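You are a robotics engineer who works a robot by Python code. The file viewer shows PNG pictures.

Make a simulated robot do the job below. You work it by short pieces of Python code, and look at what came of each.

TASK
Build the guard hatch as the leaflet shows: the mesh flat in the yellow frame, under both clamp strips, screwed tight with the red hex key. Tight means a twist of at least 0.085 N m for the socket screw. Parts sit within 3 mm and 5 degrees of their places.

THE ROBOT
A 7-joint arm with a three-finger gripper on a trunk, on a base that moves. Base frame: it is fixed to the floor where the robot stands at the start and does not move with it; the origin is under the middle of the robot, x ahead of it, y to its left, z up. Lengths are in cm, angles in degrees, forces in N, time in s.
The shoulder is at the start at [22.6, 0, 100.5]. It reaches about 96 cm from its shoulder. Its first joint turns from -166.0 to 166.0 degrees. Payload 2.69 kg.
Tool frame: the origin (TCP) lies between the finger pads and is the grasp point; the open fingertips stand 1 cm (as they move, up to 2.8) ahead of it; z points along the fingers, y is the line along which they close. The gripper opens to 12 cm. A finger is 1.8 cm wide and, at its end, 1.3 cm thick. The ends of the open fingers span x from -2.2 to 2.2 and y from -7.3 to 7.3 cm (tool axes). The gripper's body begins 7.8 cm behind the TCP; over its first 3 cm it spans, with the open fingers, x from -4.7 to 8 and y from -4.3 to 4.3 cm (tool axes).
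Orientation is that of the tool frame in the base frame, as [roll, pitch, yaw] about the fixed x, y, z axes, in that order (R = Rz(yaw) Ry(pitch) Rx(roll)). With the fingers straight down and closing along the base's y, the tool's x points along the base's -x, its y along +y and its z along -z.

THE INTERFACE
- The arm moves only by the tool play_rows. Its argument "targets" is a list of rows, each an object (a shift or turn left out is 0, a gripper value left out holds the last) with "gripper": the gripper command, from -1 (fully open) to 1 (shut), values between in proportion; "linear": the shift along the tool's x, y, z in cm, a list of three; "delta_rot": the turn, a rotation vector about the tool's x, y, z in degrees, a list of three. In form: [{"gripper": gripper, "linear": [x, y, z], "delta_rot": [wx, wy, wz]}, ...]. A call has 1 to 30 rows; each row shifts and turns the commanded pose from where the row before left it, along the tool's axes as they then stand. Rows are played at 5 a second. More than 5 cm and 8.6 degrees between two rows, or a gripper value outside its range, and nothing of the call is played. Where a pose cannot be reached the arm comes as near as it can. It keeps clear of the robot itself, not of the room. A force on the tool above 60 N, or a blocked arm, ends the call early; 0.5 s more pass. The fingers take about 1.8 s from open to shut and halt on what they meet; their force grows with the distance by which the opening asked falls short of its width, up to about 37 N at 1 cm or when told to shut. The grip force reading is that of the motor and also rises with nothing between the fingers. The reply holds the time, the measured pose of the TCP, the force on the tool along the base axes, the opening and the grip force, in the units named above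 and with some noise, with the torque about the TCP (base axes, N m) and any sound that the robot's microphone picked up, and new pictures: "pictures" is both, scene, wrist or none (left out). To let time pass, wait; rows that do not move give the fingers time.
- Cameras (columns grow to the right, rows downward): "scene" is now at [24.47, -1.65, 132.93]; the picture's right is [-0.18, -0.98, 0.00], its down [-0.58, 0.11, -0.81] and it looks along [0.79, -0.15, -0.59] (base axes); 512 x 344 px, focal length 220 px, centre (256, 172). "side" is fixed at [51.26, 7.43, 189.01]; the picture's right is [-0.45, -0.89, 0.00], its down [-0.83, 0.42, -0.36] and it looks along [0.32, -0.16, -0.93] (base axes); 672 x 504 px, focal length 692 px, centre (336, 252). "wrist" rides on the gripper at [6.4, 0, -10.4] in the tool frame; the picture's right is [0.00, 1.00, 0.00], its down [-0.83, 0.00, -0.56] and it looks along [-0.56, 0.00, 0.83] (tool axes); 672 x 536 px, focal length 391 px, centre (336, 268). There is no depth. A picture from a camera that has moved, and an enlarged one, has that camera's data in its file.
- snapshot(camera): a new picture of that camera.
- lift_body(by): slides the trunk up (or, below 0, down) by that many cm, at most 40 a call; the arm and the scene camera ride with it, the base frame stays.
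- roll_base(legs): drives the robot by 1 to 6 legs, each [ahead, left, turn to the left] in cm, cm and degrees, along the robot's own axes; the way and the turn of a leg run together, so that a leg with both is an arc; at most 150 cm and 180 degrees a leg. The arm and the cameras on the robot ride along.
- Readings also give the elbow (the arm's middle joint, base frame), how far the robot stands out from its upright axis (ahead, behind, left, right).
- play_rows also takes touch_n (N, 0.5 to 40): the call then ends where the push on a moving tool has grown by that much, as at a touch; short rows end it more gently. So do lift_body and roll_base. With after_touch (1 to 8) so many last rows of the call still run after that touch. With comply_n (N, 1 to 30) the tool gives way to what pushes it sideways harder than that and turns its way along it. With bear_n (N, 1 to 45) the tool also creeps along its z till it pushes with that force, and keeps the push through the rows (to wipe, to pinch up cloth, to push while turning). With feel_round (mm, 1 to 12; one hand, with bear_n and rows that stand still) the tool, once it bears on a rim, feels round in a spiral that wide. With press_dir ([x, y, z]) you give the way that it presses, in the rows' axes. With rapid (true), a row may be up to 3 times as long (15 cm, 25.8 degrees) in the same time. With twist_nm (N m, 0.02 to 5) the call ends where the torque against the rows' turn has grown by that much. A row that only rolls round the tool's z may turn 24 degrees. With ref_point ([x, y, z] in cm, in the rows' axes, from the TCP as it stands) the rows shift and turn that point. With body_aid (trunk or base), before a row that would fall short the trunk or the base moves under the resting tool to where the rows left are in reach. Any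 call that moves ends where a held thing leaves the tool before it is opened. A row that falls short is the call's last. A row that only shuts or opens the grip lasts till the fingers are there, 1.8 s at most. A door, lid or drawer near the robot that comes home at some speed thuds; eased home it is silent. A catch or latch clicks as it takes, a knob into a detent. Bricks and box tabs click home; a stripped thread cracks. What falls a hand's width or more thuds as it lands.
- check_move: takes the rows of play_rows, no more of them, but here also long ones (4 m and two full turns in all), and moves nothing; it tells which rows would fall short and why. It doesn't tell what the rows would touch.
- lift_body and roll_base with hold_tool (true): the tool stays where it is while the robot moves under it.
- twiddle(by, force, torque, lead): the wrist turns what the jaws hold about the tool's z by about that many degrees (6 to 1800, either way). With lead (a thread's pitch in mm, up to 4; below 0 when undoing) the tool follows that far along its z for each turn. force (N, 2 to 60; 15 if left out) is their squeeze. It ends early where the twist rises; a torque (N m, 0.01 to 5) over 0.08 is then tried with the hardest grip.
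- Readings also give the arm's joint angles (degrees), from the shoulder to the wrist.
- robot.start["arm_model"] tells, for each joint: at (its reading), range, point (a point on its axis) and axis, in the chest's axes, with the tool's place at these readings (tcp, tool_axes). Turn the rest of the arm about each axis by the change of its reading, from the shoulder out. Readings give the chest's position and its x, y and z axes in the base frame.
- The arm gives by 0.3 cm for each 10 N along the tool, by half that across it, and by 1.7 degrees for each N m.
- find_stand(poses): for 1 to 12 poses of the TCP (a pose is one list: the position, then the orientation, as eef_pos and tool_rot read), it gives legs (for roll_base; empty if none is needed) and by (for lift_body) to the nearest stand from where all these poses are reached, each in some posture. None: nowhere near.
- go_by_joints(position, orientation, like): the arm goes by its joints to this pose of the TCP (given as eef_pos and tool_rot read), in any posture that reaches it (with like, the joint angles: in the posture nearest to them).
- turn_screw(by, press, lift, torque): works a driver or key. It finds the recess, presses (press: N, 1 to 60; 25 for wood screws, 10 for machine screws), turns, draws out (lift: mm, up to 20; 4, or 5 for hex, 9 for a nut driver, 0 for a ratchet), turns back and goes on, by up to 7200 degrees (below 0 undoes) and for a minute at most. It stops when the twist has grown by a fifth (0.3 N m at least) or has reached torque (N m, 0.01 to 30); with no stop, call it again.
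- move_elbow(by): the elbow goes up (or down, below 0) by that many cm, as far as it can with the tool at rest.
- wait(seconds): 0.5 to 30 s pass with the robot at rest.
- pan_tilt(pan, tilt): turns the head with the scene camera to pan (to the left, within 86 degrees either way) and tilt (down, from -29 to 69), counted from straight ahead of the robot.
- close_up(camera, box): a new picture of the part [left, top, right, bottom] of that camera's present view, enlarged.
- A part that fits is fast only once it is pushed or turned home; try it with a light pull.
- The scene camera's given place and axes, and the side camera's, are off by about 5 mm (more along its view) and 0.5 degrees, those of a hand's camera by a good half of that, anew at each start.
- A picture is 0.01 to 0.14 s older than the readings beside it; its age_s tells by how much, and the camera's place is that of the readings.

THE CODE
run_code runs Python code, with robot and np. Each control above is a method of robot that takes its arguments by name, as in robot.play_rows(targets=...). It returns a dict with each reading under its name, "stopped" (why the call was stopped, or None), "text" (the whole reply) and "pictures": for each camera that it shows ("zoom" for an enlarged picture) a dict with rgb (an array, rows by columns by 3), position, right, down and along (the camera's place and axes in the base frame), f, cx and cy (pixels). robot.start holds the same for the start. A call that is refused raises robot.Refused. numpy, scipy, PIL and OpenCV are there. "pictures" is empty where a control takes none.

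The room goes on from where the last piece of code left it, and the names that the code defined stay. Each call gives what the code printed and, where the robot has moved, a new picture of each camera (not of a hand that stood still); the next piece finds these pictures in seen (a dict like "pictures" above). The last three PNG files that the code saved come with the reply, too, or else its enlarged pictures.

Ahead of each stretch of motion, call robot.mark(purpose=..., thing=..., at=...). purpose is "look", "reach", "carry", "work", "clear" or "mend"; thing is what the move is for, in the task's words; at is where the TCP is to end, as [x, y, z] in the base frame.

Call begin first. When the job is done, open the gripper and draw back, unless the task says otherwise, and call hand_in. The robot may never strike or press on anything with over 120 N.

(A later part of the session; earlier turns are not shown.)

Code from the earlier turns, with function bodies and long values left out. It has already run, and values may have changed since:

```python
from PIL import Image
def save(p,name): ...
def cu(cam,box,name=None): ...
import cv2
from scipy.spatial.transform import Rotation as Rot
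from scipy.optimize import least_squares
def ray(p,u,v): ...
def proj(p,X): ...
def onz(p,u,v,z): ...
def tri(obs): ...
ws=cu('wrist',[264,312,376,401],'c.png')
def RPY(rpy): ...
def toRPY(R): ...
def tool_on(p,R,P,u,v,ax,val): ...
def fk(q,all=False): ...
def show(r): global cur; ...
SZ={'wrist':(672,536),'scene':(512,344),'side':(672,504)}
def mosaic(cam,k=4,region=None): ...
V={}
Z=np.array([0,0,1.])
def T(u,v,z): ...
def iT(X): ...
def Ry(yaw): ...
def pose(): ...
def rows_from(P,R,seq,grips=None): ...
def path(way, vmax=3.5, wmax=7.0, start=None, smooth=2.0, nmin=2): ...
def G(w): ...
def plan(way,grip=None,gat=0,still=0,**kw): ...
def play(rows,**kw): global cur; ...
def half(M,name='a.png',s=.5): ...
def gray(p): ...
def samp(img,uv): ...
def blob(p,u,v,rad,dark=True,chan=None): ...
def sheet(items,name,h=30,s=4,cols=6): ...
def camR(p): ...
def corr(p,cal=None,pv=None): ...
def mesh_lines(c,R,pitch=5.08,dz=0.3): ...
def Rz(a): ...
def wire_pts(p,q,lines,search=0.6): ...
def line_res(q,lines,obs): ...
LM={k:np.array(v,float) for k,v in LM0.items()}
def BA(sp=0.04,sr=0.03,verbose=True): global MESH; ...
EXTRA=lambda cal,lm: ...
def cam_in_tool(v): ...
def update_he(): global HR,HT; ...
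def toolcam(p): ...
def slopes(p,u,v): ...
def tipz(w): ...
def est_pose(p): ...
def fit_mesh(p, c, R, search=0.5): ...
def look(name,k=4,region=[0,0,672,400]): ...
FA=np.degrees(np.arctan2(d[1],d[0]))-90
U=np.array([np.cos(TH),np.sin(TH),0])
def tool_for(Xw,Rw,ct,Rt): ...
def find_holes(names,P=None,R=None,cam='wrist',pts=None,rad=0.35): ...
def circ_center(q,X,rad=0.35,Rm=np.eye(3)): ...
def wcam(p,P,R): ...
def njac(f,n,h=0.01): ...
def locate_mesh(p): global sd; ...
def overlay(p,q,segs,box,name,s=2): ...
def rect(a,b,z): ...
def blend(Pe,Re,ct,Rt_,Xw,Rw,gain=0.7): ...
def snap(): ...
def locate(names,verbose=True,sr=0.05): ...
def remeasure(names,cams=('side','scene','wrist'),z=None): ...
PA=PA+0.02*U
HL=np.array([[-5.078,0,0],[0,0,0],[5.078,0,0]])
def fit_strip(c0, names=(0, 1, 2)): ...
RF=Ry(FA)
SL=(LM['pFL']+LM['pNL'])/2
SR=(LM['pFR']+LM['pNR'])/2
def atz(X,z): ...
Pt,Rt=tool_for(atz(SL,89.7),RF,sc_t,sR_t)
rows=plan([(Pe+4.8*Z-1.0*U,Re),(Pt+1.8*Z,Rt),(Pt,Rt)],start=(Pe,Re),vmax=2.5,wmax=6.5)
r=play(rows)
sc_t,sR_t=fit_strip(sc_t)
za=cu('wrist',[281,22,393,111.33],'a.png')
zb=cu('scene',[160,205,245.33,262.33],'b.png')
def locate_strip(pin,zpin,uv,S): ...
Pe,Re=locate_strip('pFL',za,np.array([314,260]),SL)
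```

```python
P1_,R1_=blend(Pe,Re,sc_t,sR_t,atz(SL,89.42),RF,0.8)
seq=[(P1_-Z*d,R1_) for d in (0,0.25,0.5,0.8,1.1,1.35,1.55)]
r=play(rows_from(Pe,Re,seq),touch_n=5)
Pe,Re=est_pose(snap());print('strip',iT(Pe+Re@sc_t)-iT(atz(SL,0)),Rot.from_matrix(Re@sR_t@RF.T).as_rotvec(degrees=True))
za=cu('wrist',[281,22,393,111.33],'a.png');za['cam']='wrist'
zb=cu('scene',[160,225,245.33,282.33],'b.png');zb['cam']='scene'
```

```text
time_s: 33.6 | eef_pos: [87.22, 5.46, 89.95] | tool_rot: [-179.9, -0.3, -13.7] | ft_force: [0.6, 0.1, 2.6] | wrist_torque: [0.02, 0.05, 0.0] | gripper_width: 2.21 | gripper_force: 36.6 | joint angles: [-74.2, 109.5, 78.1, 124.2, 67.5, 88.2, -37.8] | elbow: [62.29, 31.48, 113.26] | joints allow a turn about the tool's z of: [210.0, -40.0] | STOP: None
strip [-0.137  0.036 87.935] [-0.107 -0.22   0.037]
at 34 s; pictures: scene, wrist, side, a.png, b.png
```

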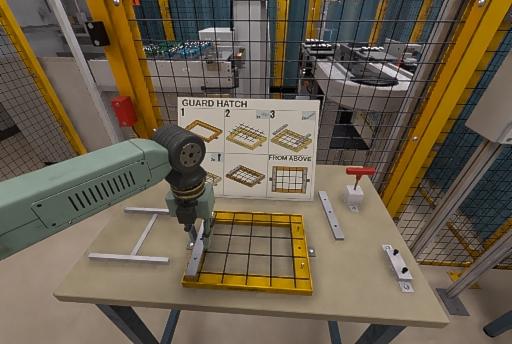

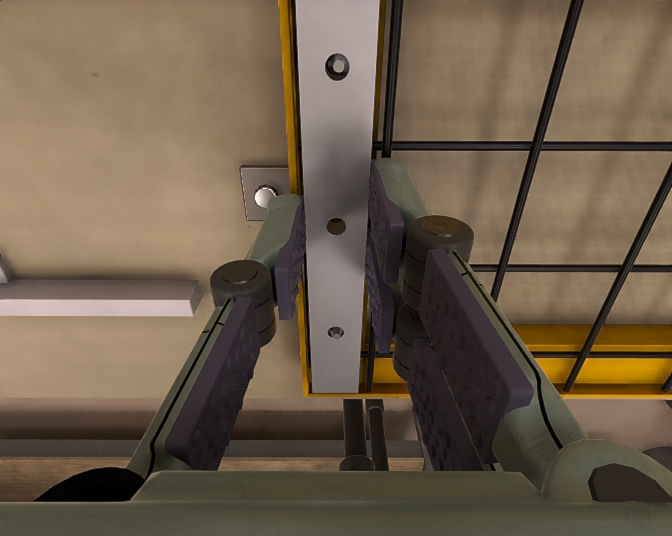

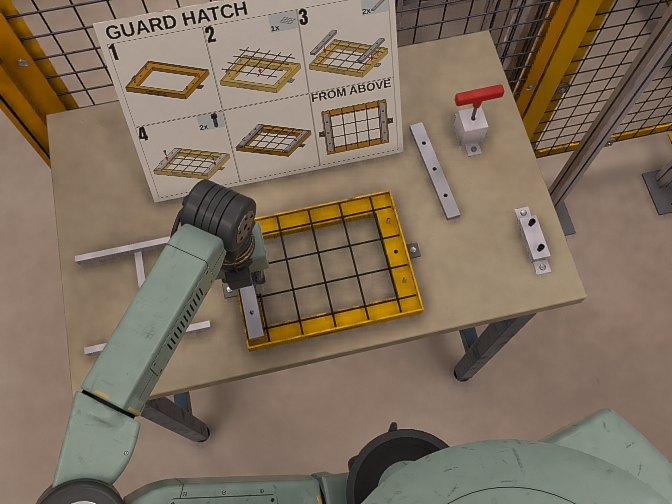

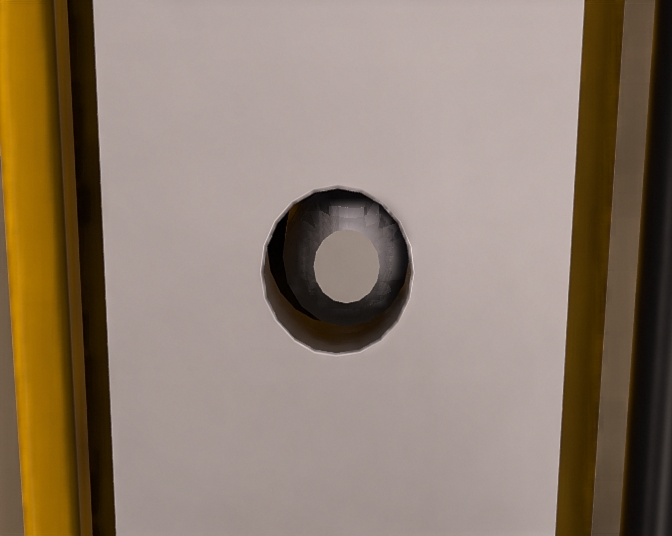

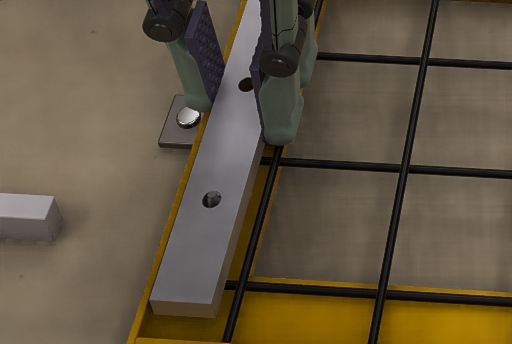

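```python
qs=corr(dict(seen['scene'],cam='scene'));qd=corr(dict(seen['side'],cam='side'))
P7,R7=est_pose(V['w7'])
X,e=tri([(qs,298.5,203),(qd,(1300+1045)/6,(1100+203)/6)]);print('cam cube in tool',R7.T@(X-P7),e)
o=remeasure(['B1','B2','B3'],cams=('side',))
print('leaflet right corner',iT(onz(qd,403,152,85.1)))
zk2=cu('side',[425,75,537,159],'a.png');zk2['cam']='side'
sk2=cu('scene',[315,160,400.33,217.33],'b.png');sk2['cam']='scene'
print('handle left end',iT(tri([(corr(zk2),186,140),(corr(V['w1']),950+420,800+868)])[0]))
```

```text
cam cube in tool [  7.223   0.244 -12.243] [0.005 0.005]
side B1 [ 86.806 -29.637  86.015] [ 0.001 -0.005  0.   ] [23.246 26.042]
side B2 [ 91.823 -30.405  86.015] [ 0.001 -0.001  0.   ] [22.461 25.529]
side B3 [ 96.842 -31.174  86.015] [ 0.002 -0.     0.   ] [21.962 25.19 ]
leaflet right corner [ 17.61  -17.818  85.1  ]
handle left end [ 18.902 -25.494  96.527]
at 34 s; pictures: a.png, b.png
```

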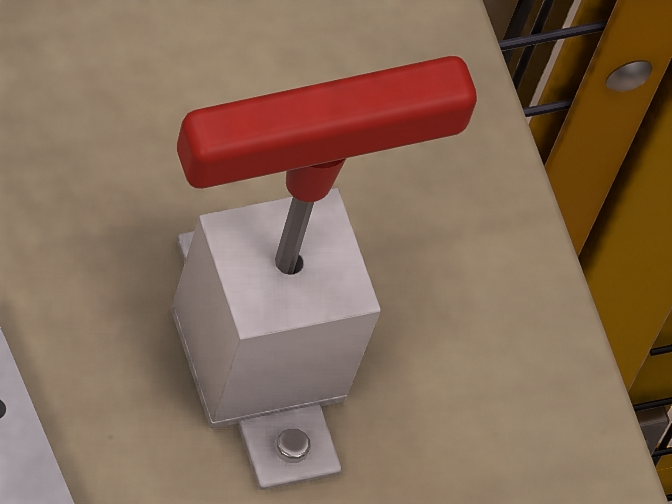

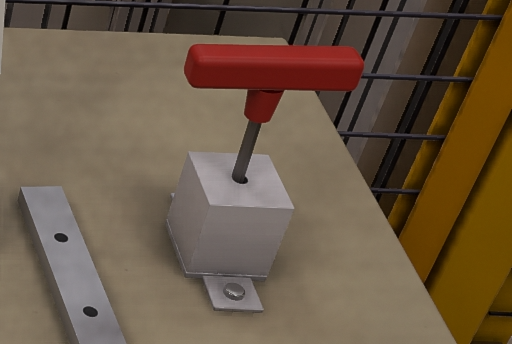

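```python
robot.mark(purpose='clear',thing='clamp strip',at=[float(x) for x in Pe+3*Z])
r=play([{'gripper':G(3.4)},{'linear':[0,0,-0.6]},{'linear':[0,0,-1.0]},{'linear':[0,0,-1.4]}])
Pe,Re=est_pose(snap())
d=LM['B3']-LM['B1'];yB=np.degrees(np.arctan2(d[1],d[0]));RB=Ry(yB)
PB=atz(LM['B2'],88.1)
robot.mark(purpose='reach',thing='clamp strip',at=[float(x) for x in PB])
r=play(plan([(atz(Pe+0.12*(PB-Pe),94.3),Re),(atz(PB+0.08*(Pe-PB),93.3),RB),(PB+1.2*Z,RB)],start=(Pe,Re),vmax=3.5))
o=remeasure(['B1'],cams=('side','scene'))
Pe,Re=locate(['B1','B2','B3']);print(iT(Pe)-iT(PB))
save(cu('side',[200,215,368,341]),'a.png')
```

```text
time_s: 35.4 | eef_pos: [87.23, 5.59, 92.94] | tool_rot: [-180.0, 0.0, -13.7] | ft_force: [0.1, 0.1, -0.1] | wrist_torque: [-0.01, 0.01, 0.0] | gripper_width: 3.36 | gripper_force: 0.0 | joint angles: [-74.4, 111.3, 74.8, 122.2, 64.1, 90.8, -36.8] | elbow: [61.88, 31.39, 114.33] | joints allow a turn about the tool's z of: [210.0, -30.0] | STOP: None
time_s: 38.3 | eef_pos: [91.99, -30.53, 89.27] | tool_rot: [-180.0, -0.1, -8.7] | ft_force: [0.2, 0.4, -0.4] | wrist_torque: [0.02, 0.01, 0.01] | gripper_width: 3.36 | gripper_force: 0.1 | joint angles: [-13.2, 108.4, 88.5, 95.6, 71.5, 89.6, -73.8] | elbow: [83.91, 4.63, 112.1] | joints allow a turn about the tool's z of: [240.0, -100.0] | STOP: None
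side B1 [ 86.804 -29.636  86.015] [-0.    -0.004  0.   ] [23.205 25.949]
scene B1 [ 86.802 -29.644  86.015] [-0.003 -0.012  0.   ] [11.063 16.841]
locate ['B1', 'B2', 'B3'] dx [ 0.06  -0.001  0.046 -0.    -0.003 -0.007] res [-0.219 -0.145  0.153  0.303  0.021 -0.16 ] TCP [ 91.983 -30.451  89.347] [-179.885    0.082   -8.552]
[ 0.168 -0.007  1.247]
at 38 s; pictures: scene, wrist, side, a.png
```

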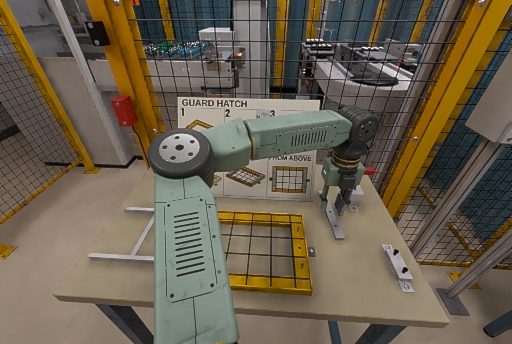

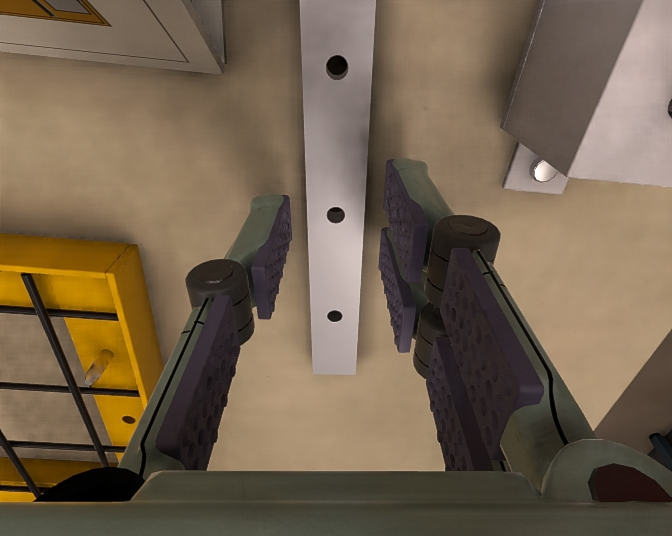

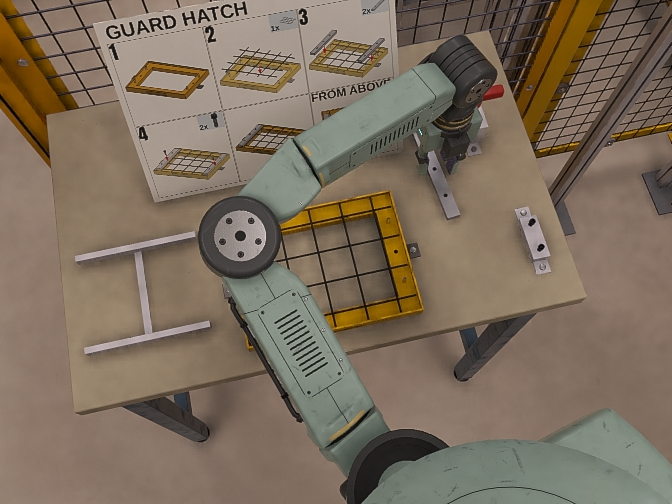

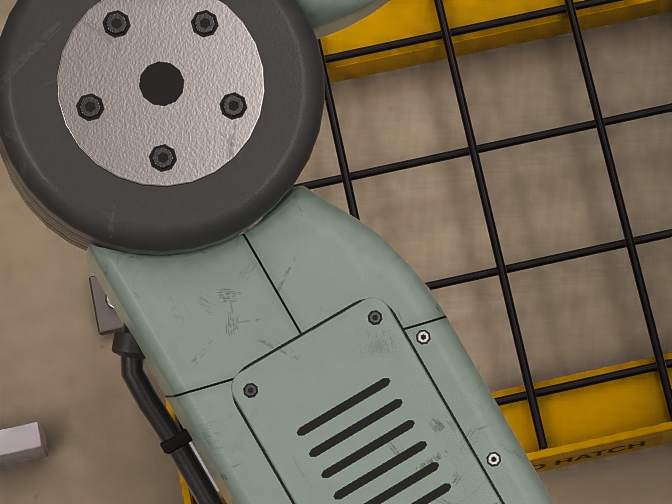

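```python
r=play(rows_from(Pe,Re,[(PB+0.55*Z+0.03*U,Re),(PB+0.03*U,Re)])+[{'gripper':1.0}])
Pe,Re=est_pose(snap())
sc_t,sR_t=fit_strip(Re.T@(LM['B2']-Pe))
assert 2.0<r['gripper_width']<2.4 and 1.9<sc_t[2]<2.3
Pt,Rt=tool_for(atz(SR,89.7),RF,sc_t,sR_t)
robot.mark(purpose='carry',thing='clamp strip',at=[float(x) for x in atz(Pt,90.05)])
r=play(plan([(Pe+4.8*Z-0.5*U,Re),(Pt+1.5*Z,Rt),(Pt,Rt)],start=(Pe,Re),vmax=2.5))
sc_t,sR_t=fit_strip(sc_t,names=(0,2))
za=cu('wrist',[281,22,393,111.33],'a.png');za['cam']='wrist'
```

```text
time_s: 40.0 | eef_pos: [91.96, -30.6, 88.08] | tool_rot: [-180.0, -0.2, -8.7] | ft_force: [0.6, -0.2, 0.5] | wrist_torque: [-0.01, 0.03, 0.01] | gripper_width: 2.21 | gripper_force: 36.9 | joint angles: [-13.4, 107.6, 89.5, 96.6, 72.5, 88.5, -74.2] | elbow: [83.74, 4.97, 111.38] | joints allow a turn about the tool's z of: [240.0, -100.0] | STOP: None
strip in hand [-0.057 -0.     2.035] [-0.065 -0.081] res [ 0.072  0.    -0.12  -0.001  0.048  0.   ]
time_s: 42.6 | eef_pos: [81.86, -17.63, 91.81] | tool_rot: [179.5, 0.1, -13.9] | ft_force: [-0.6, -0.7, -1.0] | wrist_torque: [0.0, -0.02, 0.03] | gripper_width: 2.21 | gripper_force: 37.2 | joint angles: [-38.3, 109.7, 74.6, 124.9, 65.0, 90.4, -75.3] | elbow: [78.09, 18.2, 113.51] | joints allow a turn about the tool's z of: [250.0, -100.0] | STOP: None
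strip in hand [-0.042 -0.003  2.013] [-0.003 -0.105] res [-0.  0.  0.  0.]
at 43 s; pictures: scene, wrist, side, a.png
```

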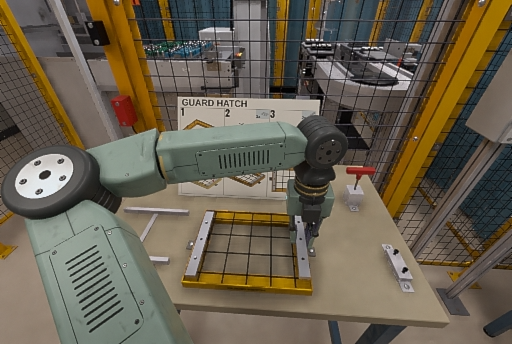

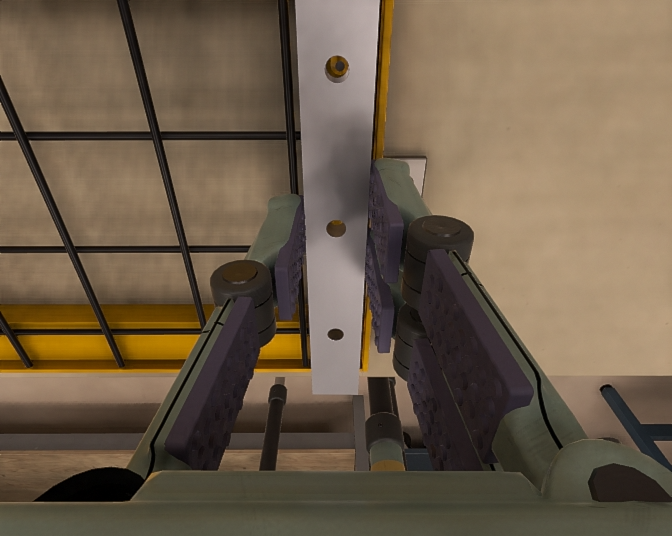

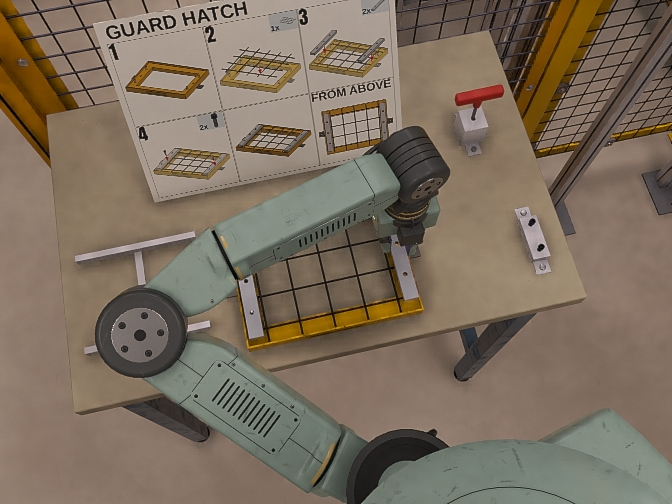

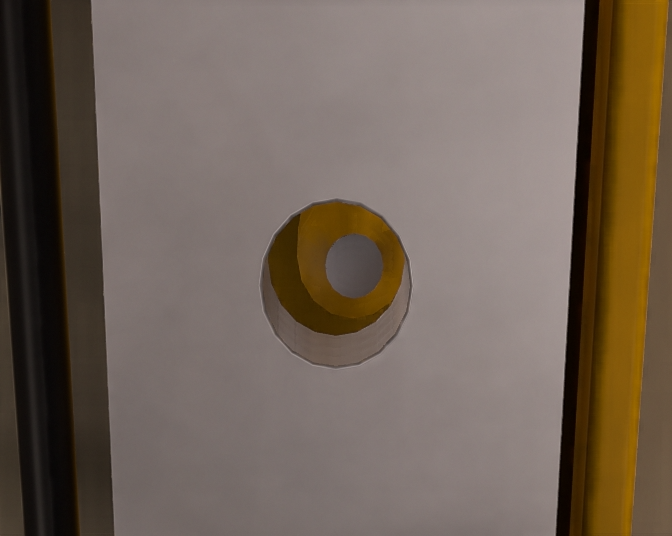

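```python
sc_t=np.array([-0.055,0,2.035])
Pe,Re=locate_strip('pFR',za,np.array([354.5,266]),SR)
P1_,R1_=blend(Pe,Re,sc_t,sR_t,atz(SR,89.42),RF,0.8)
seq=[(P1_-Z*d,R1_) for d in (0,0.25,0.5,0.8,1.1,1.33,1.5)]
r=play(rows_from(Pe,Re,seq),touch_n=5)
Pe,Re=est_pose(snap());print('strip',iT(Pe+Re@sc_t)-iT(atz(SR,0)),Rot.from_matrix(Re@sR_t@RF.T).as_rotvec(degrees=True))
za=cu('wrist',[281,22,393,111.33],'a.png');za['cam']='wrist'
zs2=cu('side',[480,198,592,282],'b.png');zs2['cam']='side'
ss2=cu('scene',[357,238,442.33,295.33],'c.png');ss2['cam']='scene'
```

```text
side [333.691 242.887  26.371  28.485 104.286]
scene [255.228 165.485  16.58   20.689 116.73 ]
dx [ 0.182 -0.009  0.156  0.008  0.002  0.043] res [-1.05   0.355 -0.641  1.827 -0.203 -1.256]
strip [ 0.107  0.103 89.858] [-0.382  0.234 -0.044]
time_s: 44.8 | eef_pos: [81.76, -17.65, 90.1] | tool_rot: [180.0, -0.1, -13.9] | ft_force: [0.1, -0.5, -0.3] | wrist_torque: [-0.02, 0.05, -0.02] | gripper_width: 2.21 | gripper_force: 36.6 | joint angles: [-38.0, 109.0, 76.9, 126.3, 67.2, 88.7, -76.2] | elbow: [78.5, 18.41, 112.95] | joints allow a turn about the tool's z of: [250.0, -100.0] | stopped in row 7: the force on the tool changed by as much as was asked; the commanded pose now lies on the row's line, as far along as the tool got | STOP: stopped in row 7: the force on the tool changed by as much as was asked; the commanded pose now lies on the row's line, as far along as the tool got
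strip [ 0.091 -0.187 88.049] [-0.125 -0.131 -0.054]
at 45 s; pictures: scene, wrist, side, a.png, b.png, c.png
```

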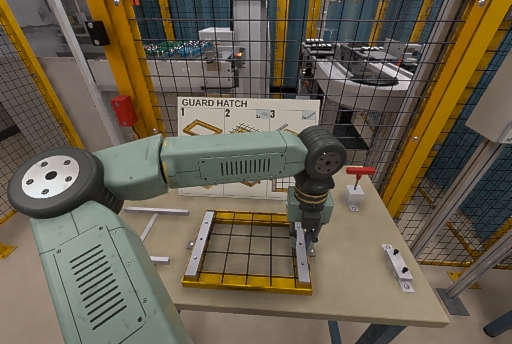

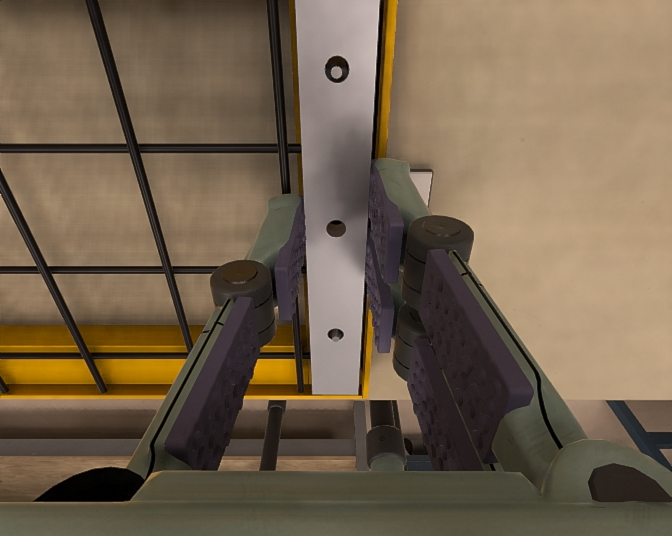

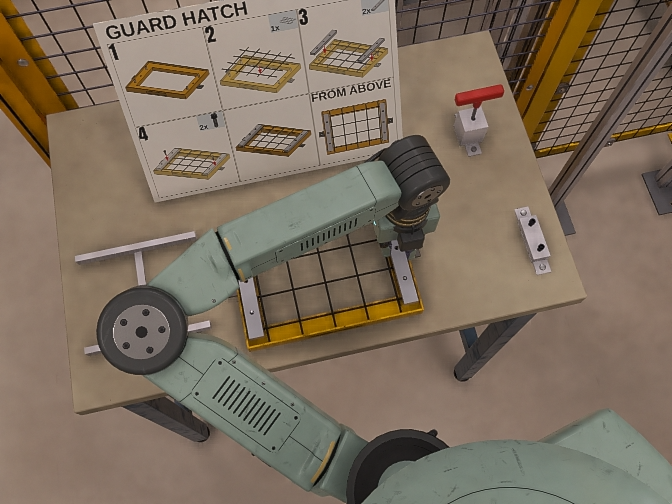

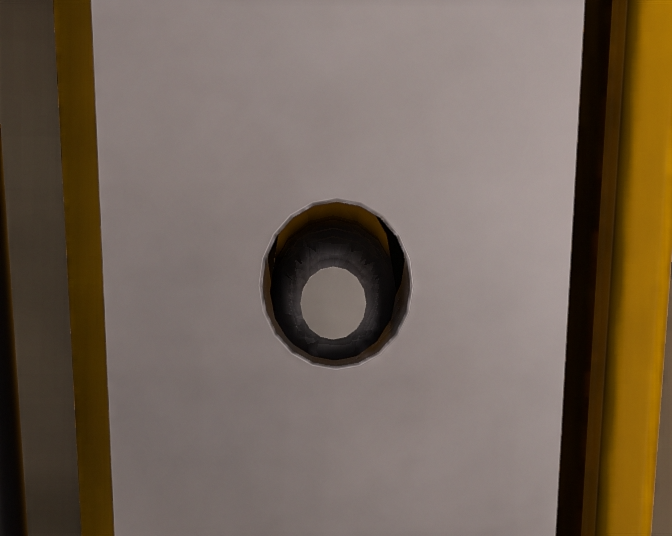

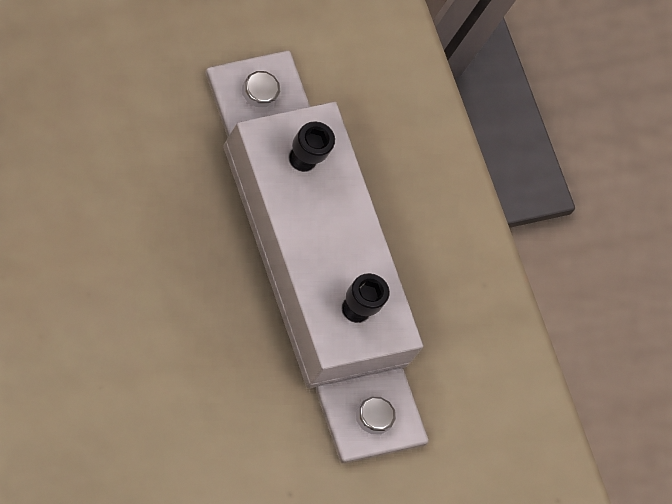

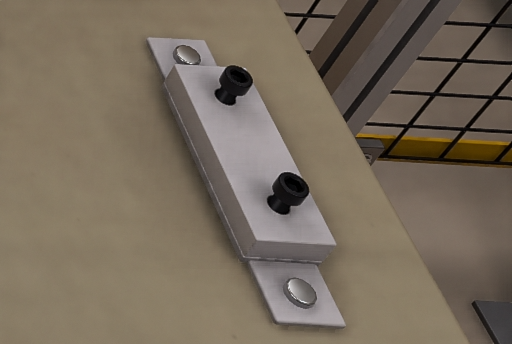

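```python
ws.update(cam='wrist',pv=V['w0']['pv'])
def ring(X,a,r,n=32):
    a=a/np.linalg.norm(a);e1=np.cross(a,[1,0.3,0]);e1/=np.linalg.norm(e1);e2=np.cross(a,e1);t=np.linspace(0,2*np.pi,n+1)
    return X+r*(np.outer(np.cos(t),e1)+np.outer(np.sin(t),e2))
def sdist(poly,pts):
    # signed distance to a convex polygon (positive outside)
    h=poly[cv2.convexHull(poly.astype(np.float32),returnPoints=False)[:,0]]
    a=h;b=np.roll(h,-1,0);e=b-a;L=np.linalg.norm(e,axis=1);k=L>1e-6;a=a[k];e=e[k]/L[k,None]
    n=np.stack([e[:,1],-e[:,0]],1)
    if ((h.mean(0)-a)*n).sum(1).mean()>0: n=-n
    return ((pts[:,None]-a[None])*n[None]).sum(2).max(1)
def dark_contour(p,uv,th=None,step=2):
    g=gray(p);th=th or 85
    m=(cv2.resize(g,None,fx=2,fy=2,interpolation=cv2.INTER_LINEAR)<th).astype(np.uint8)
    cs,_=cv2.findContours(m,cv2.RETR_EXTERNAL,cv2.CHAIN_APPROX_NONE)
    c=max(cs,key=lambda c:cv2.pointPolygonTest(c,(float(uv[0]*2),float(uv[1]*2)),True))
    return (c[::step,0]+0.5)/2
SC={}
w1c=dict(V['w1']);w1c['rgb']=V['w1']['rgb'][280:700,1100:1330];w1c.pop('g',None);w1c['cx']-=1100;w1c['cy']-=280
ims=[]
for nm,ob in (('far',[(zs2,317,138),(ss2,238,76),(ws,284,464.5)]),('near',[(zs2,371,290),(ss2,293,184),(ws,333.5,310)])):
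    X,e=tri([(corr(p),u,v) for p,u,v in ob]);print(nm,X,e)
    data=[(corr(p),dark_contour(p,proj(corr(p),X),th=75)) for p in (zs2,ss2,ws,w1c)]
    def shapes(x):
        Xt=X+x[:3];a=np.array([x[3],x[4],1.]);a/=np.linalg.norm(a);rh,hh,rs=0.5+x[5],0.6+x[6],0.3+x[7]
        H=np.array([X[0]+x[8],X[1]+x[9],86.6+x[10]])
        return [np.vstack([ring(Xt,a,rh-0.04),ring(Xt-0.04*a,a,rh),ring(Xt-hh*a,a,rh)]),np.vstack([ring(Xt-hh*a,a,rs),ring(Xt-(Xt[2]-H[2])*a,a,rs)]),ring(H,Z,0.35+x[11])],Xt,a,H
    def f(x):
        sh=shapes(x)[0]
        return np.concatenate([np.min([sdist(proj(q,s),c) for s in sh],0)+0.25 for q,c in data]+[x])
    s=least_squares(f,np.zeros(12),jac=njac(f,12,0.003),loss='soft_l1')
    sh,Xt,a,H=shapes(s.x);print(' top',Xt,'axis',a,'hole',H,'rh,hh,rs,rhole',0.5+s.x[5],0.6+s.x[6],0.3+s.x[7],0.35+s.x[11],'rms',s.fun.std())
    SC[nm]=dict(top=Xt,axis=a,hole=H)
    for (q,c),p in zip(data,(zs2,ss2,ws,w1c)):
        u,v=proj(q,Xt-0.5*Z).astype(int);ims.append(cv2.resize(overlay(p,q,sh,[u-55,max(v-55,0),u+55,max(v-55,0)+110],None,3),(330,330)))
Image.fromarray(np.vstack([np.hstack(ims[:4]),np.hstack(ims[4:])])).save('a.png')
```

```text
far [ 76.122 -39.011  87.97 ] [0.028 0.011 0.018]
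 top [ 76.113 -39.012  88.014] axis [ 0.008 -0.003  1.   ] hole [ 76.117 -39.012  86.592] rh,hh,rs,rhole 0.47871531843810794 0.6173661439972942 0.29622121634779497 0.37503414556682746 rms 0.39539966494127493
near [ 71.86  -37.982  87.948] [0.032 0.01  0.029]
 top [ 71.842 -37.972  87.991] axis [-0.022 -0.002  1.   ] hole [ 71.866 -37.98   86.554] rh,hh,rs,rhole 0.478320842181847 0.6097455183325878 0.29728010459615617 0.3662410475140644 rms 0.957542506125813
at 45 s; pictures: a.png
```

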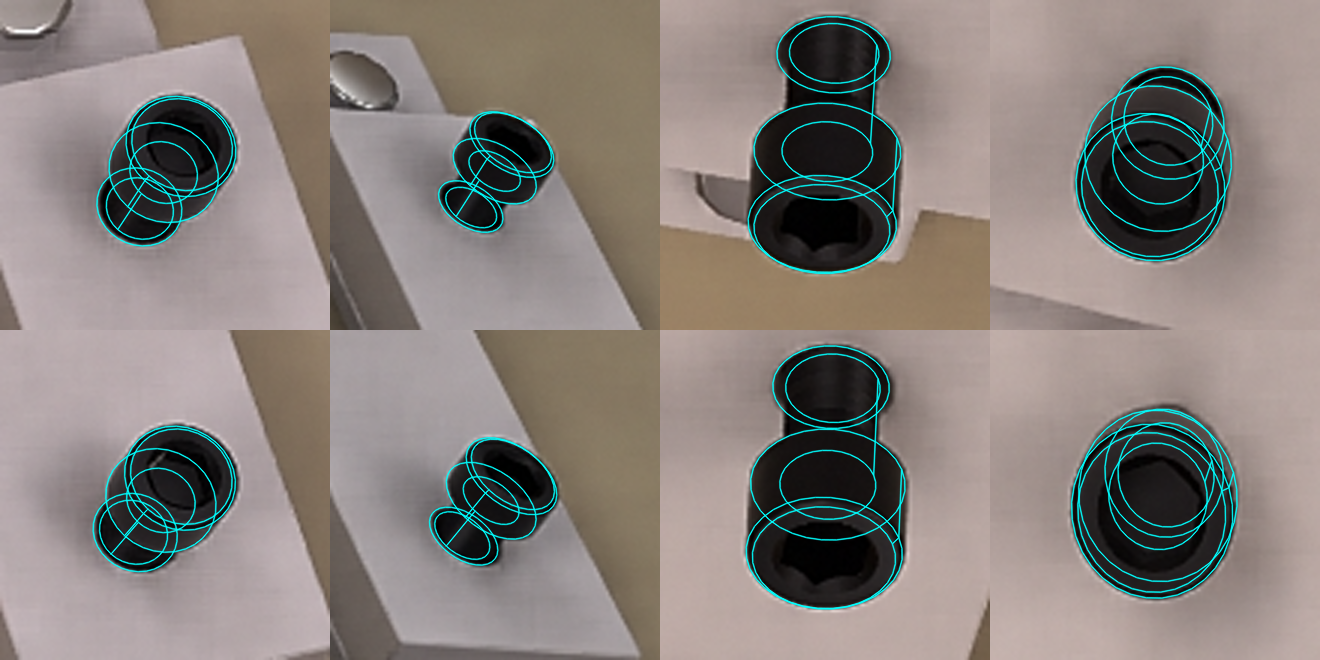

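```python
robot.mark(purpose='clear',thing='clamp strip',at=[float(x) for x in Pe+2.4*Z])
r=play([{'gripper':G(3.2)},{'linear':[0,0,-0.5]},{'linear':[0,0,-0.9]},{'linear':[0,0,-1.0]}])
Pe,Re=est_pose(snap())
def screw_grasp(nm): return SC[nm]['top']-RF@np.array([0.02,0.05,1.82])
PS=screw_grasp('far');print(PS)
robot.mark(purpose='reach',thing='socket screw',at=[float(x) for x in PS])
r=play(plan([(atz(Pe+0.15*(PS-Pe),93.8),Re),(atz(PS+0.08*(Pe-PS),93.6),RF),(PS+1.2*Z,RF)],start=(Pe,Re),vmax=3.2,grip=G(2.0),gat=1))
def screw_shapes(Xt,a,L,rh=0.49):
    return [np.vstack([ring(Xt,a,rh-0.05),ring(Xt-0.05*a,a,rh),ring(Xt-0.6*a,a,rh)]),np.vstack([ring(Xt-0.6*a,a,0.297),ring(Xt-L*a,a,0.297)])]
Pe,Re=est_pose(snap());print(Pe-PS)
za=cu('wrist',[252,160,420,294],'a.png');za['cam']='wrist'
sh=[]
for nm in SC: sh+=screw_shapes(SC[nm]['top'],SC[nm]['axis'],1.43)+[ring(SC[nm]['hole'],Z,0.37)]
overlay(za,corr(za),sh,[0,0,672,536],'a.png',1)
LM['sL']=atz(LM['fL'],87.92);LM['sR']=atz(LM['fR'],87.92)
for k in ('sL','sR'):
    hs=[h for cam in ('side','scene') for h in find_holes([k],cam=cam)]
    print(k,[h[2] for h in hs])
    if len(hs)==2: print(tri([(corr(z),b[0],b[1]) for _,z,b in hs]),LM[k])
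```

```text
time_s: 46.8 | eef_pos: [81.89, -17.84, 92.49] | tool_rot: [180.0, -0.1, -13.9] | ft_force: [0.0, -0.3, 1.0] | wrist_torque: [0.01, 0.0, 0.02] | gripper_width: 3.23 | gripper_force: 0.1 | joint angles: [-38.2, 110.5, 74.0, 124.5, 64.4, 90.7, -75.3] | elbow: [77.95, 18.17, 114.08] | joints allow a turn about the tool's z of: [250.0, -100.0] | STOP: None
[ 76.105 -38.959  89.834]
time_s: 49.2 | eef_pos: [76.04, -39.09, 90.83] | tool_rot: [-179.9, -0.1, -13.8] | ft_force: [-0.4, 0.0, 0.1] | wrist_torque: [0.01, 0.04, 0.01] | gripper_width: 2.05 | gripper_force: 0.1 | joint angles: [0.9, 110.8, 84.6, 105.4, 68.6, 89.6, -93.1] | elbow: [83.13, -3.62, 113.51] | joints allow a turn about the tool's z of: [270.0, -80.0] | STOP: None
[-0.239 -0.161  1.072]
sL [array([336.705, 253.544,  25.802,  27.442,  70.647]), array([279.495, 170.484,   4.098,  47.192,   4.75 ])]
(array([87.738,  5.076, 86.923]), array([0.428, 0.428])) [87.253  5.49  87.92 ]
sR [array([335.186, 249.924,  25.013,  26.831, 101.081]), array([255.698, 170.754,  14.412,  18.123, 111.18 ])]
(array([ 81.686, -17.626,  87.934]), array([0.001, 0.001])) [ 81.63  -17.619  87.92 ]
at 49 s; pictures: scene, wrist, side, a.png
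```

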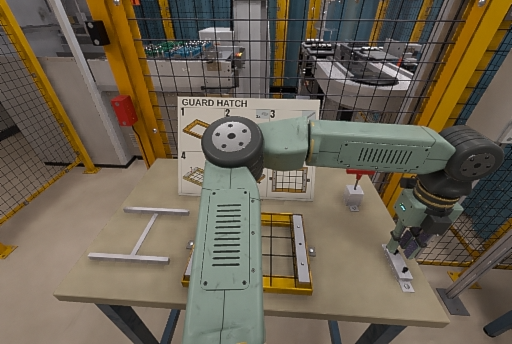

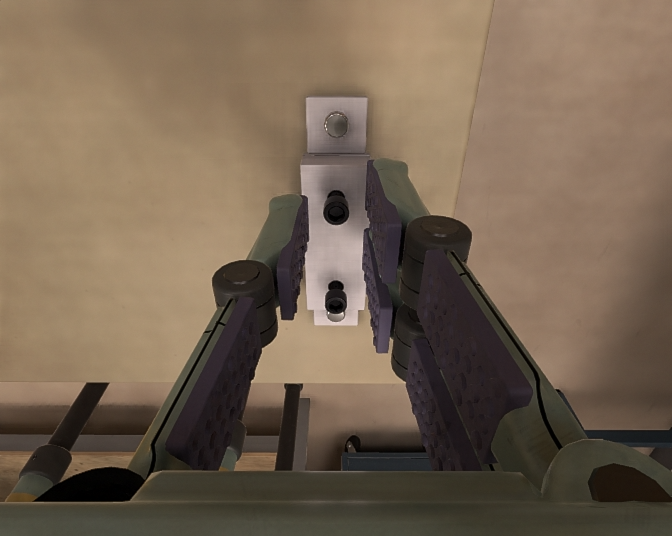

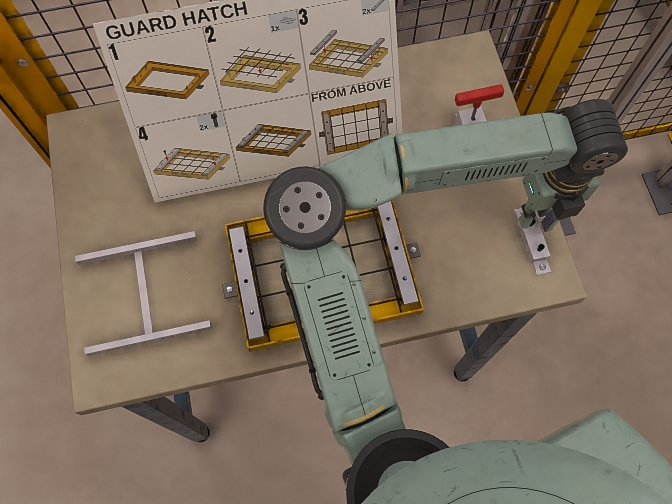

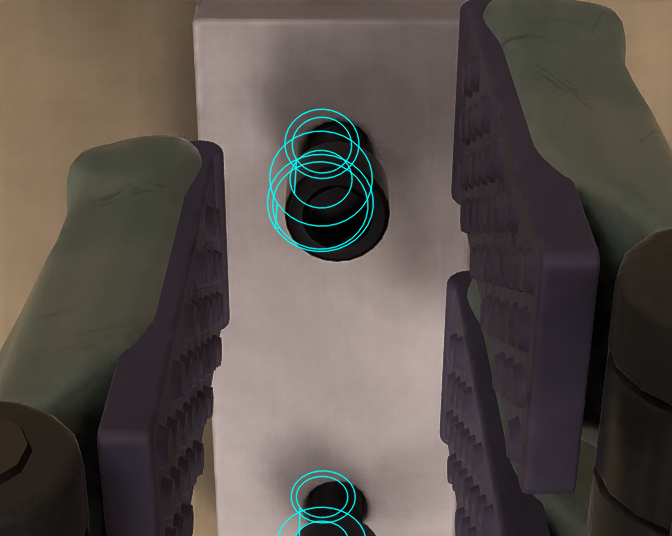

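```python
LM['sR']=np.array([81.686,-17.626,87.93])
(k,z,b),=find_holes(['sL'],cam='side');LM['sL']=onz(corr(z),b[0],b[1],87.93);print(LM['sL'],LM['fL'])
def locate_screws(names,empty=()):
    Pe,Re=est_pose(snap())
    z=cu('wrist',[238,170,434,326.33]);z['cam']='wrist'
    data=[]
    for nm in names:
        S=SC[nm];sh=[ring(S['hole'],Z,0.37)]+([] if nm in empty else screw_shapes(S['top'],S['axis'],1.43))
        c=dark_contour(z,proj(wcam(z,Pe,Re),S['hole'] if nm in empty else S['top']-0.3*Z),th=55)
        data.append((sh,c))
    def un(x): return Pe+x[:3],Rot.from_rotvec(x[3:],degrees=True).as_matrix()@Re
    def f(x):
        q=wcam(z,*un(x))
        return np.concatenate([x/[.1,.1,.1,.05,.05,.05]]+[(np.min([sdist(proj(q,s),c) for s in sh],0)+0.25)/3 for sh,c in data])
    s=least_squares(f,np.zeros(6),jac=njac(f,6,0.003),loss='soft_l1')
    P,RR=un(s.x);print('dx',s.x,'rms px',3*s.fun[6:].std(),[len(c) for _,c in data])
    overlay(z,wcam(z,P,RR),[s for sh,c in data for s in sh],[0,0,672,536],'a.png',1)
    return P,RR
Pe,Re=locate_screws(['far','near']);print(Re.T@(SC['far']['top']-Pe),toRPY(Re))
```

```text
[87.212  5.495 87.93 ] [87.253  5.49  86.584]
dx [ 0.132  0.131 -0.005 -0.031 -0.106  0.022] rms px 1.4084710748272016 [314, 296]
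[0.104 0.004 2.887] [-179.804   -0.257  -13.866]
at 49 s; pictures: a.png
```

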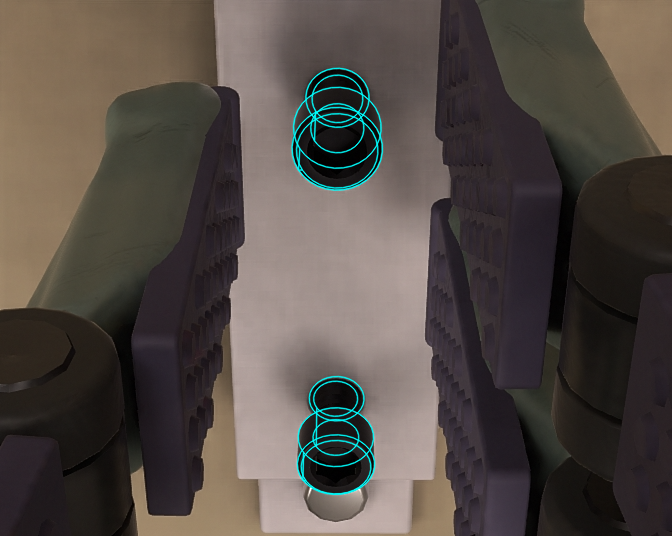

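```python
r=play([{'linear':[0.05,-0.03,0.6]},{'linear':[0.02,-0.01,0.47]},{'gripper':G(0.4)}])
za=cu('wrist',[281,175,393,264.33],'a.png');za['cam']='wrist'
zb=cu('scene',[357,228,442.33,285.33],'b.png');zb['cam']='scene'
```

```text
time_s: 50.6 | eef_pos: [76.04, -39.0, 89.9] | tool_rot: [-179.9, -0.2, -13.8] | ft_force: [0.6, -0.3, -0.6] | wrist_torque: [-0.04, 0.03, -0.01] | gripper_width: 0.71 | gripper_force: 13.4 | joint angles: [0.9, 110.2, 85.6, 106.1, 69.6, 88.7, -93.4] | elbow: [83.56, -3.63, 113.1] | joints allow a turn about the tool's z of: [270.0, -80.0] | STOP: None
at 51 s; pictures: scene, wrist, side, a.png, b.png
```

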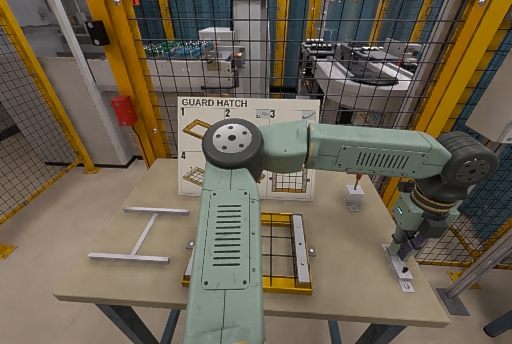

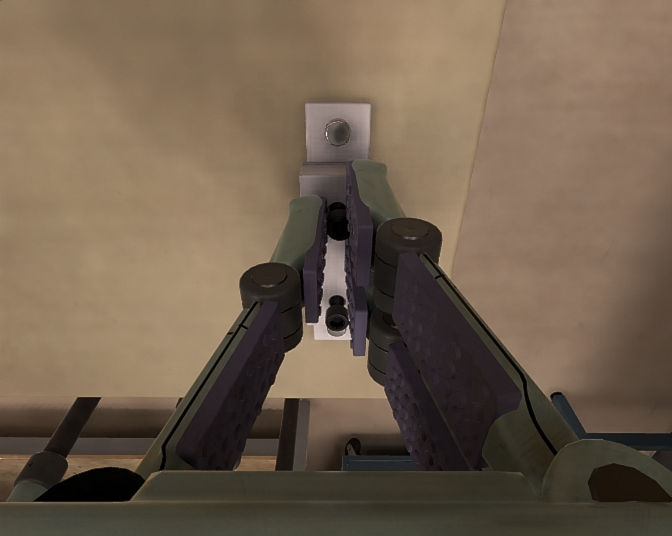

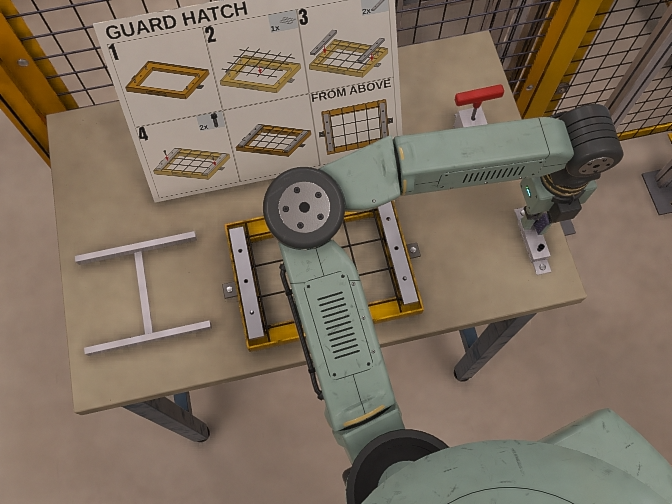

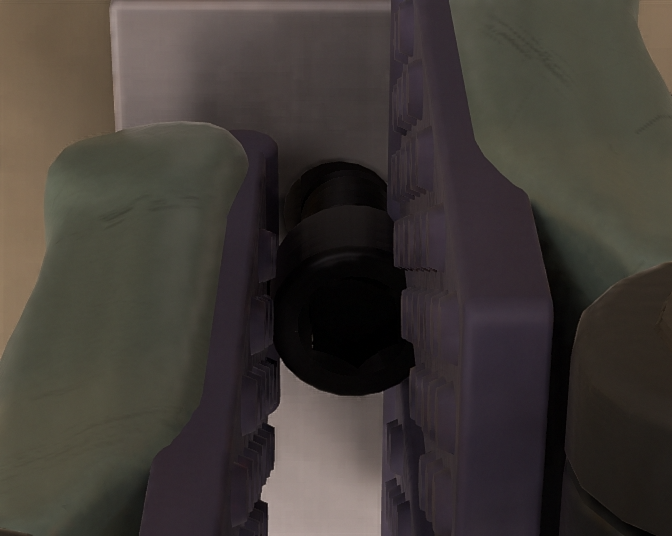

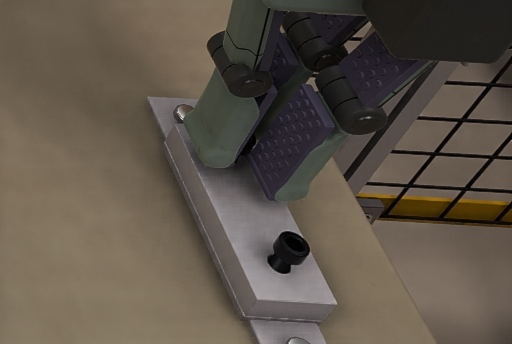

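```python
Pe,Re=est_pose(snap())
ht=np.array([0.02,0.13,1.82])
Pt=atz(LM['fL'],91.3)-RF@ht
robot.mark(purpose='carry',thing='socket screw',at=[float(x) for x in atz(Pt,91.0)])
lift=[{'linear':[0,0,-0.4]},{'linear':[0,0,-0.8]}]
P1_=Pe-1.2*Re[:,2]
rows=lift+plan([(P1_+2.5*Z,Re),(atz(Pe+0.1*(Pt-Pe),95.3),RF),(atz(Pt+0.06*(Pe-Pt),95.0),RF),(Pt,RF)],start=(P1_,Re),vmax=3.0)
r=play(rows)
za=cu('wrist',[281,165,393,254.33],'a.png');za['cam']='wrist'
zb=cu('scene',[160,205,245.33,262.33],'b.png');zb['cam']='scene'
zc=cu('side',[192,235,304,319],'c.png');zc['cam']='side'
```

```text
time_s: 55.0 | eef_pos: [87.31, 5.81, 93.01] | tool_rot: [179.7, 0.0, -13.4] | ft_force: [-0.2, 2.0, -0.1] | wrist_torque: [-0.01, -0.02, -0.01] | gripper_width: 0.71 | gripper_force: 12.4 | joint angles: [-72.0, 103.2, 70.9, 121.8, 68.3, 98.4, -40.1] | elbow: [63.56, 32.22, 109.78] | joints allow a turn about the tool's z of: [210.0, -80.0] | STOP: None
at 55 s; pictures: scene, wrist, side, a.png, b.png, c.png
```

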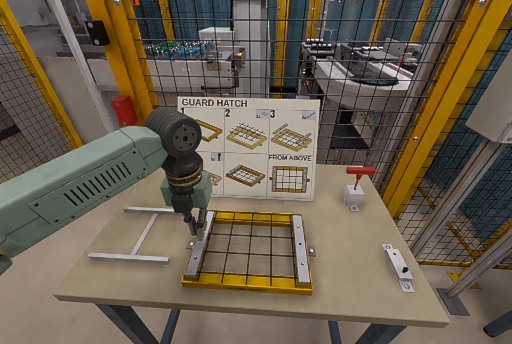

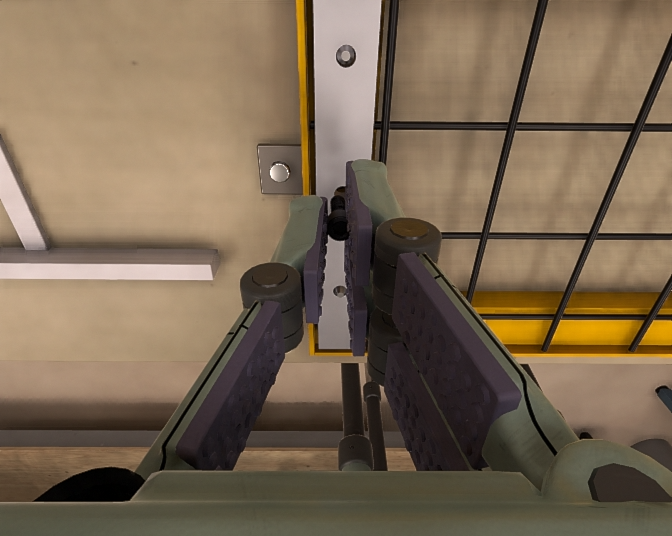

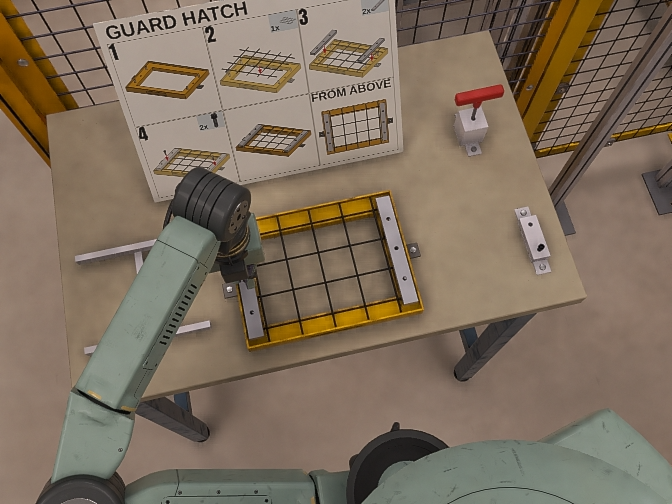

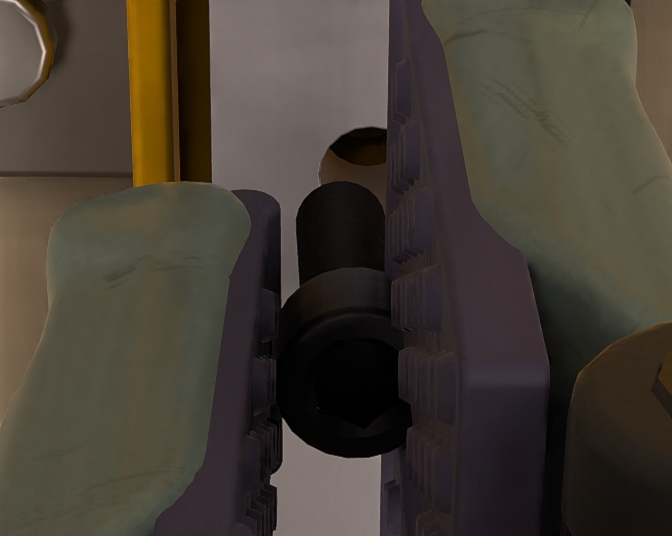

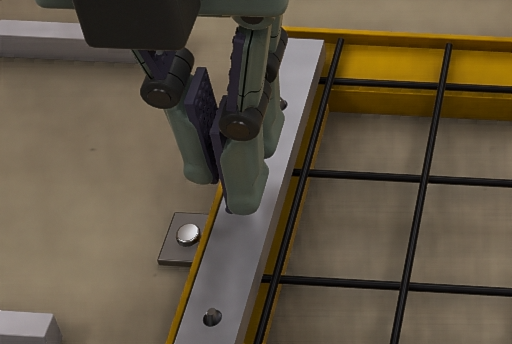

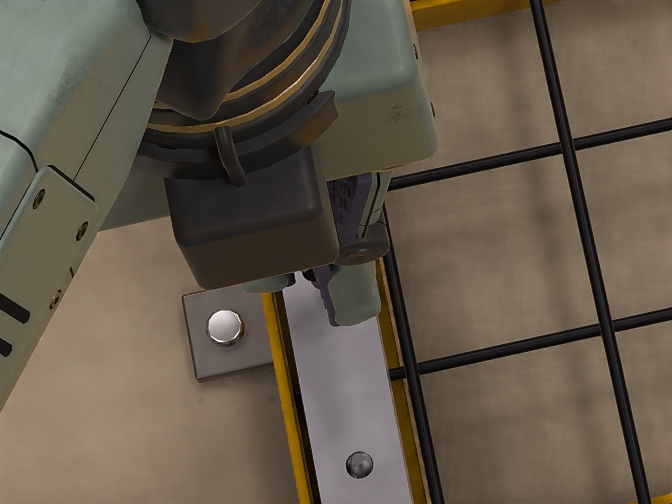

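```python
def edge_fit_screw(z,ht0,L0,fixL=False,x0=0.02):
    q=toolcam(z);img=np.asarray(z['rgb']).astype(float)
    g=gray(z);c=dark_contour(z,proj(q,ht0),th=60,step=1)
    # keep outline points that have light background just outside
    cen=proj(q,ht0+[0,0,0.3]);tip=proj(q,ht0+[0,0,L0])
    m=(cv2.resize(g,None,fx=2,fy=2)<60).astype(np.uint8)
    cs,_=cv2.findContours(m,cv2.RETR_LIST,cv2.CHAIN_APPROX_NONE);c=(np.vstack([k[:,0] for k in cs])+0.5)/2
    def sh(x): return screw_shapes(ht0+x[:3],-np.array([x[3],x[4],1.]),L0+x[5])
    x=np.zeros(6)
    for tol in (9,4,2):
        dd=np.min([sdist(proj(q,s),c) for s in sh(x)],0);cc=c[np.abs(dd)<tol]
        f=lambda x:np.concatenate([(np.min([sdist(proj(q,s),cc) for s in sh(x)],0)+0.25)/2,[(ht0[0]+x[0]-x0)/0.003,x[3]/0.001,x[5]/(0.001 if fixL else 1)]])
        s=least_squares(f,x,jac=njac(f,6,0.002),loss='cauchy',f_scale=1.0);x=s.x
    print('head top',ht0+x[:3],'slope',x[3:5],'L',L0+x[5],len(cc))
    overlay(z,q,sh(x),[0,0,672,536],'a.png',1)
    return ht0+x[:3],np.array([x[3],x[4],1.]),L0+x[5]
ht,ax,Ls=edge_fit_screw(za,np.array([0.02,0.11,1.8]),2.6)
Pe,Re=est_pose(snap())
def zoom_at(X,cam='wrist',name=None,pose_=None):
    base=robot.snapshot(camera=cam)['pictures'][cam];base['cam']=cam;W,H=SZ[cam]
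    u,v=proj(corr(base),X);x0=min(max(u-W/12,0),W-W/6);y0=min(max(v-H/12,0),H-H/6)
    z=cu(cam,[x0,y0,x0+W/6,y0+H/6],name);z['cam']=cam;return z
z1=zoom_at(LM['pFL'],name='b.png');z2=zoom_at(LM['pNL'],name='c.png')
```

```text
head top [0.02  0.157 1.818] slope [-0.    -0.042] L 2.3348550492853315 507
at 55 s; pictures: a.png, b.png, c.png
```

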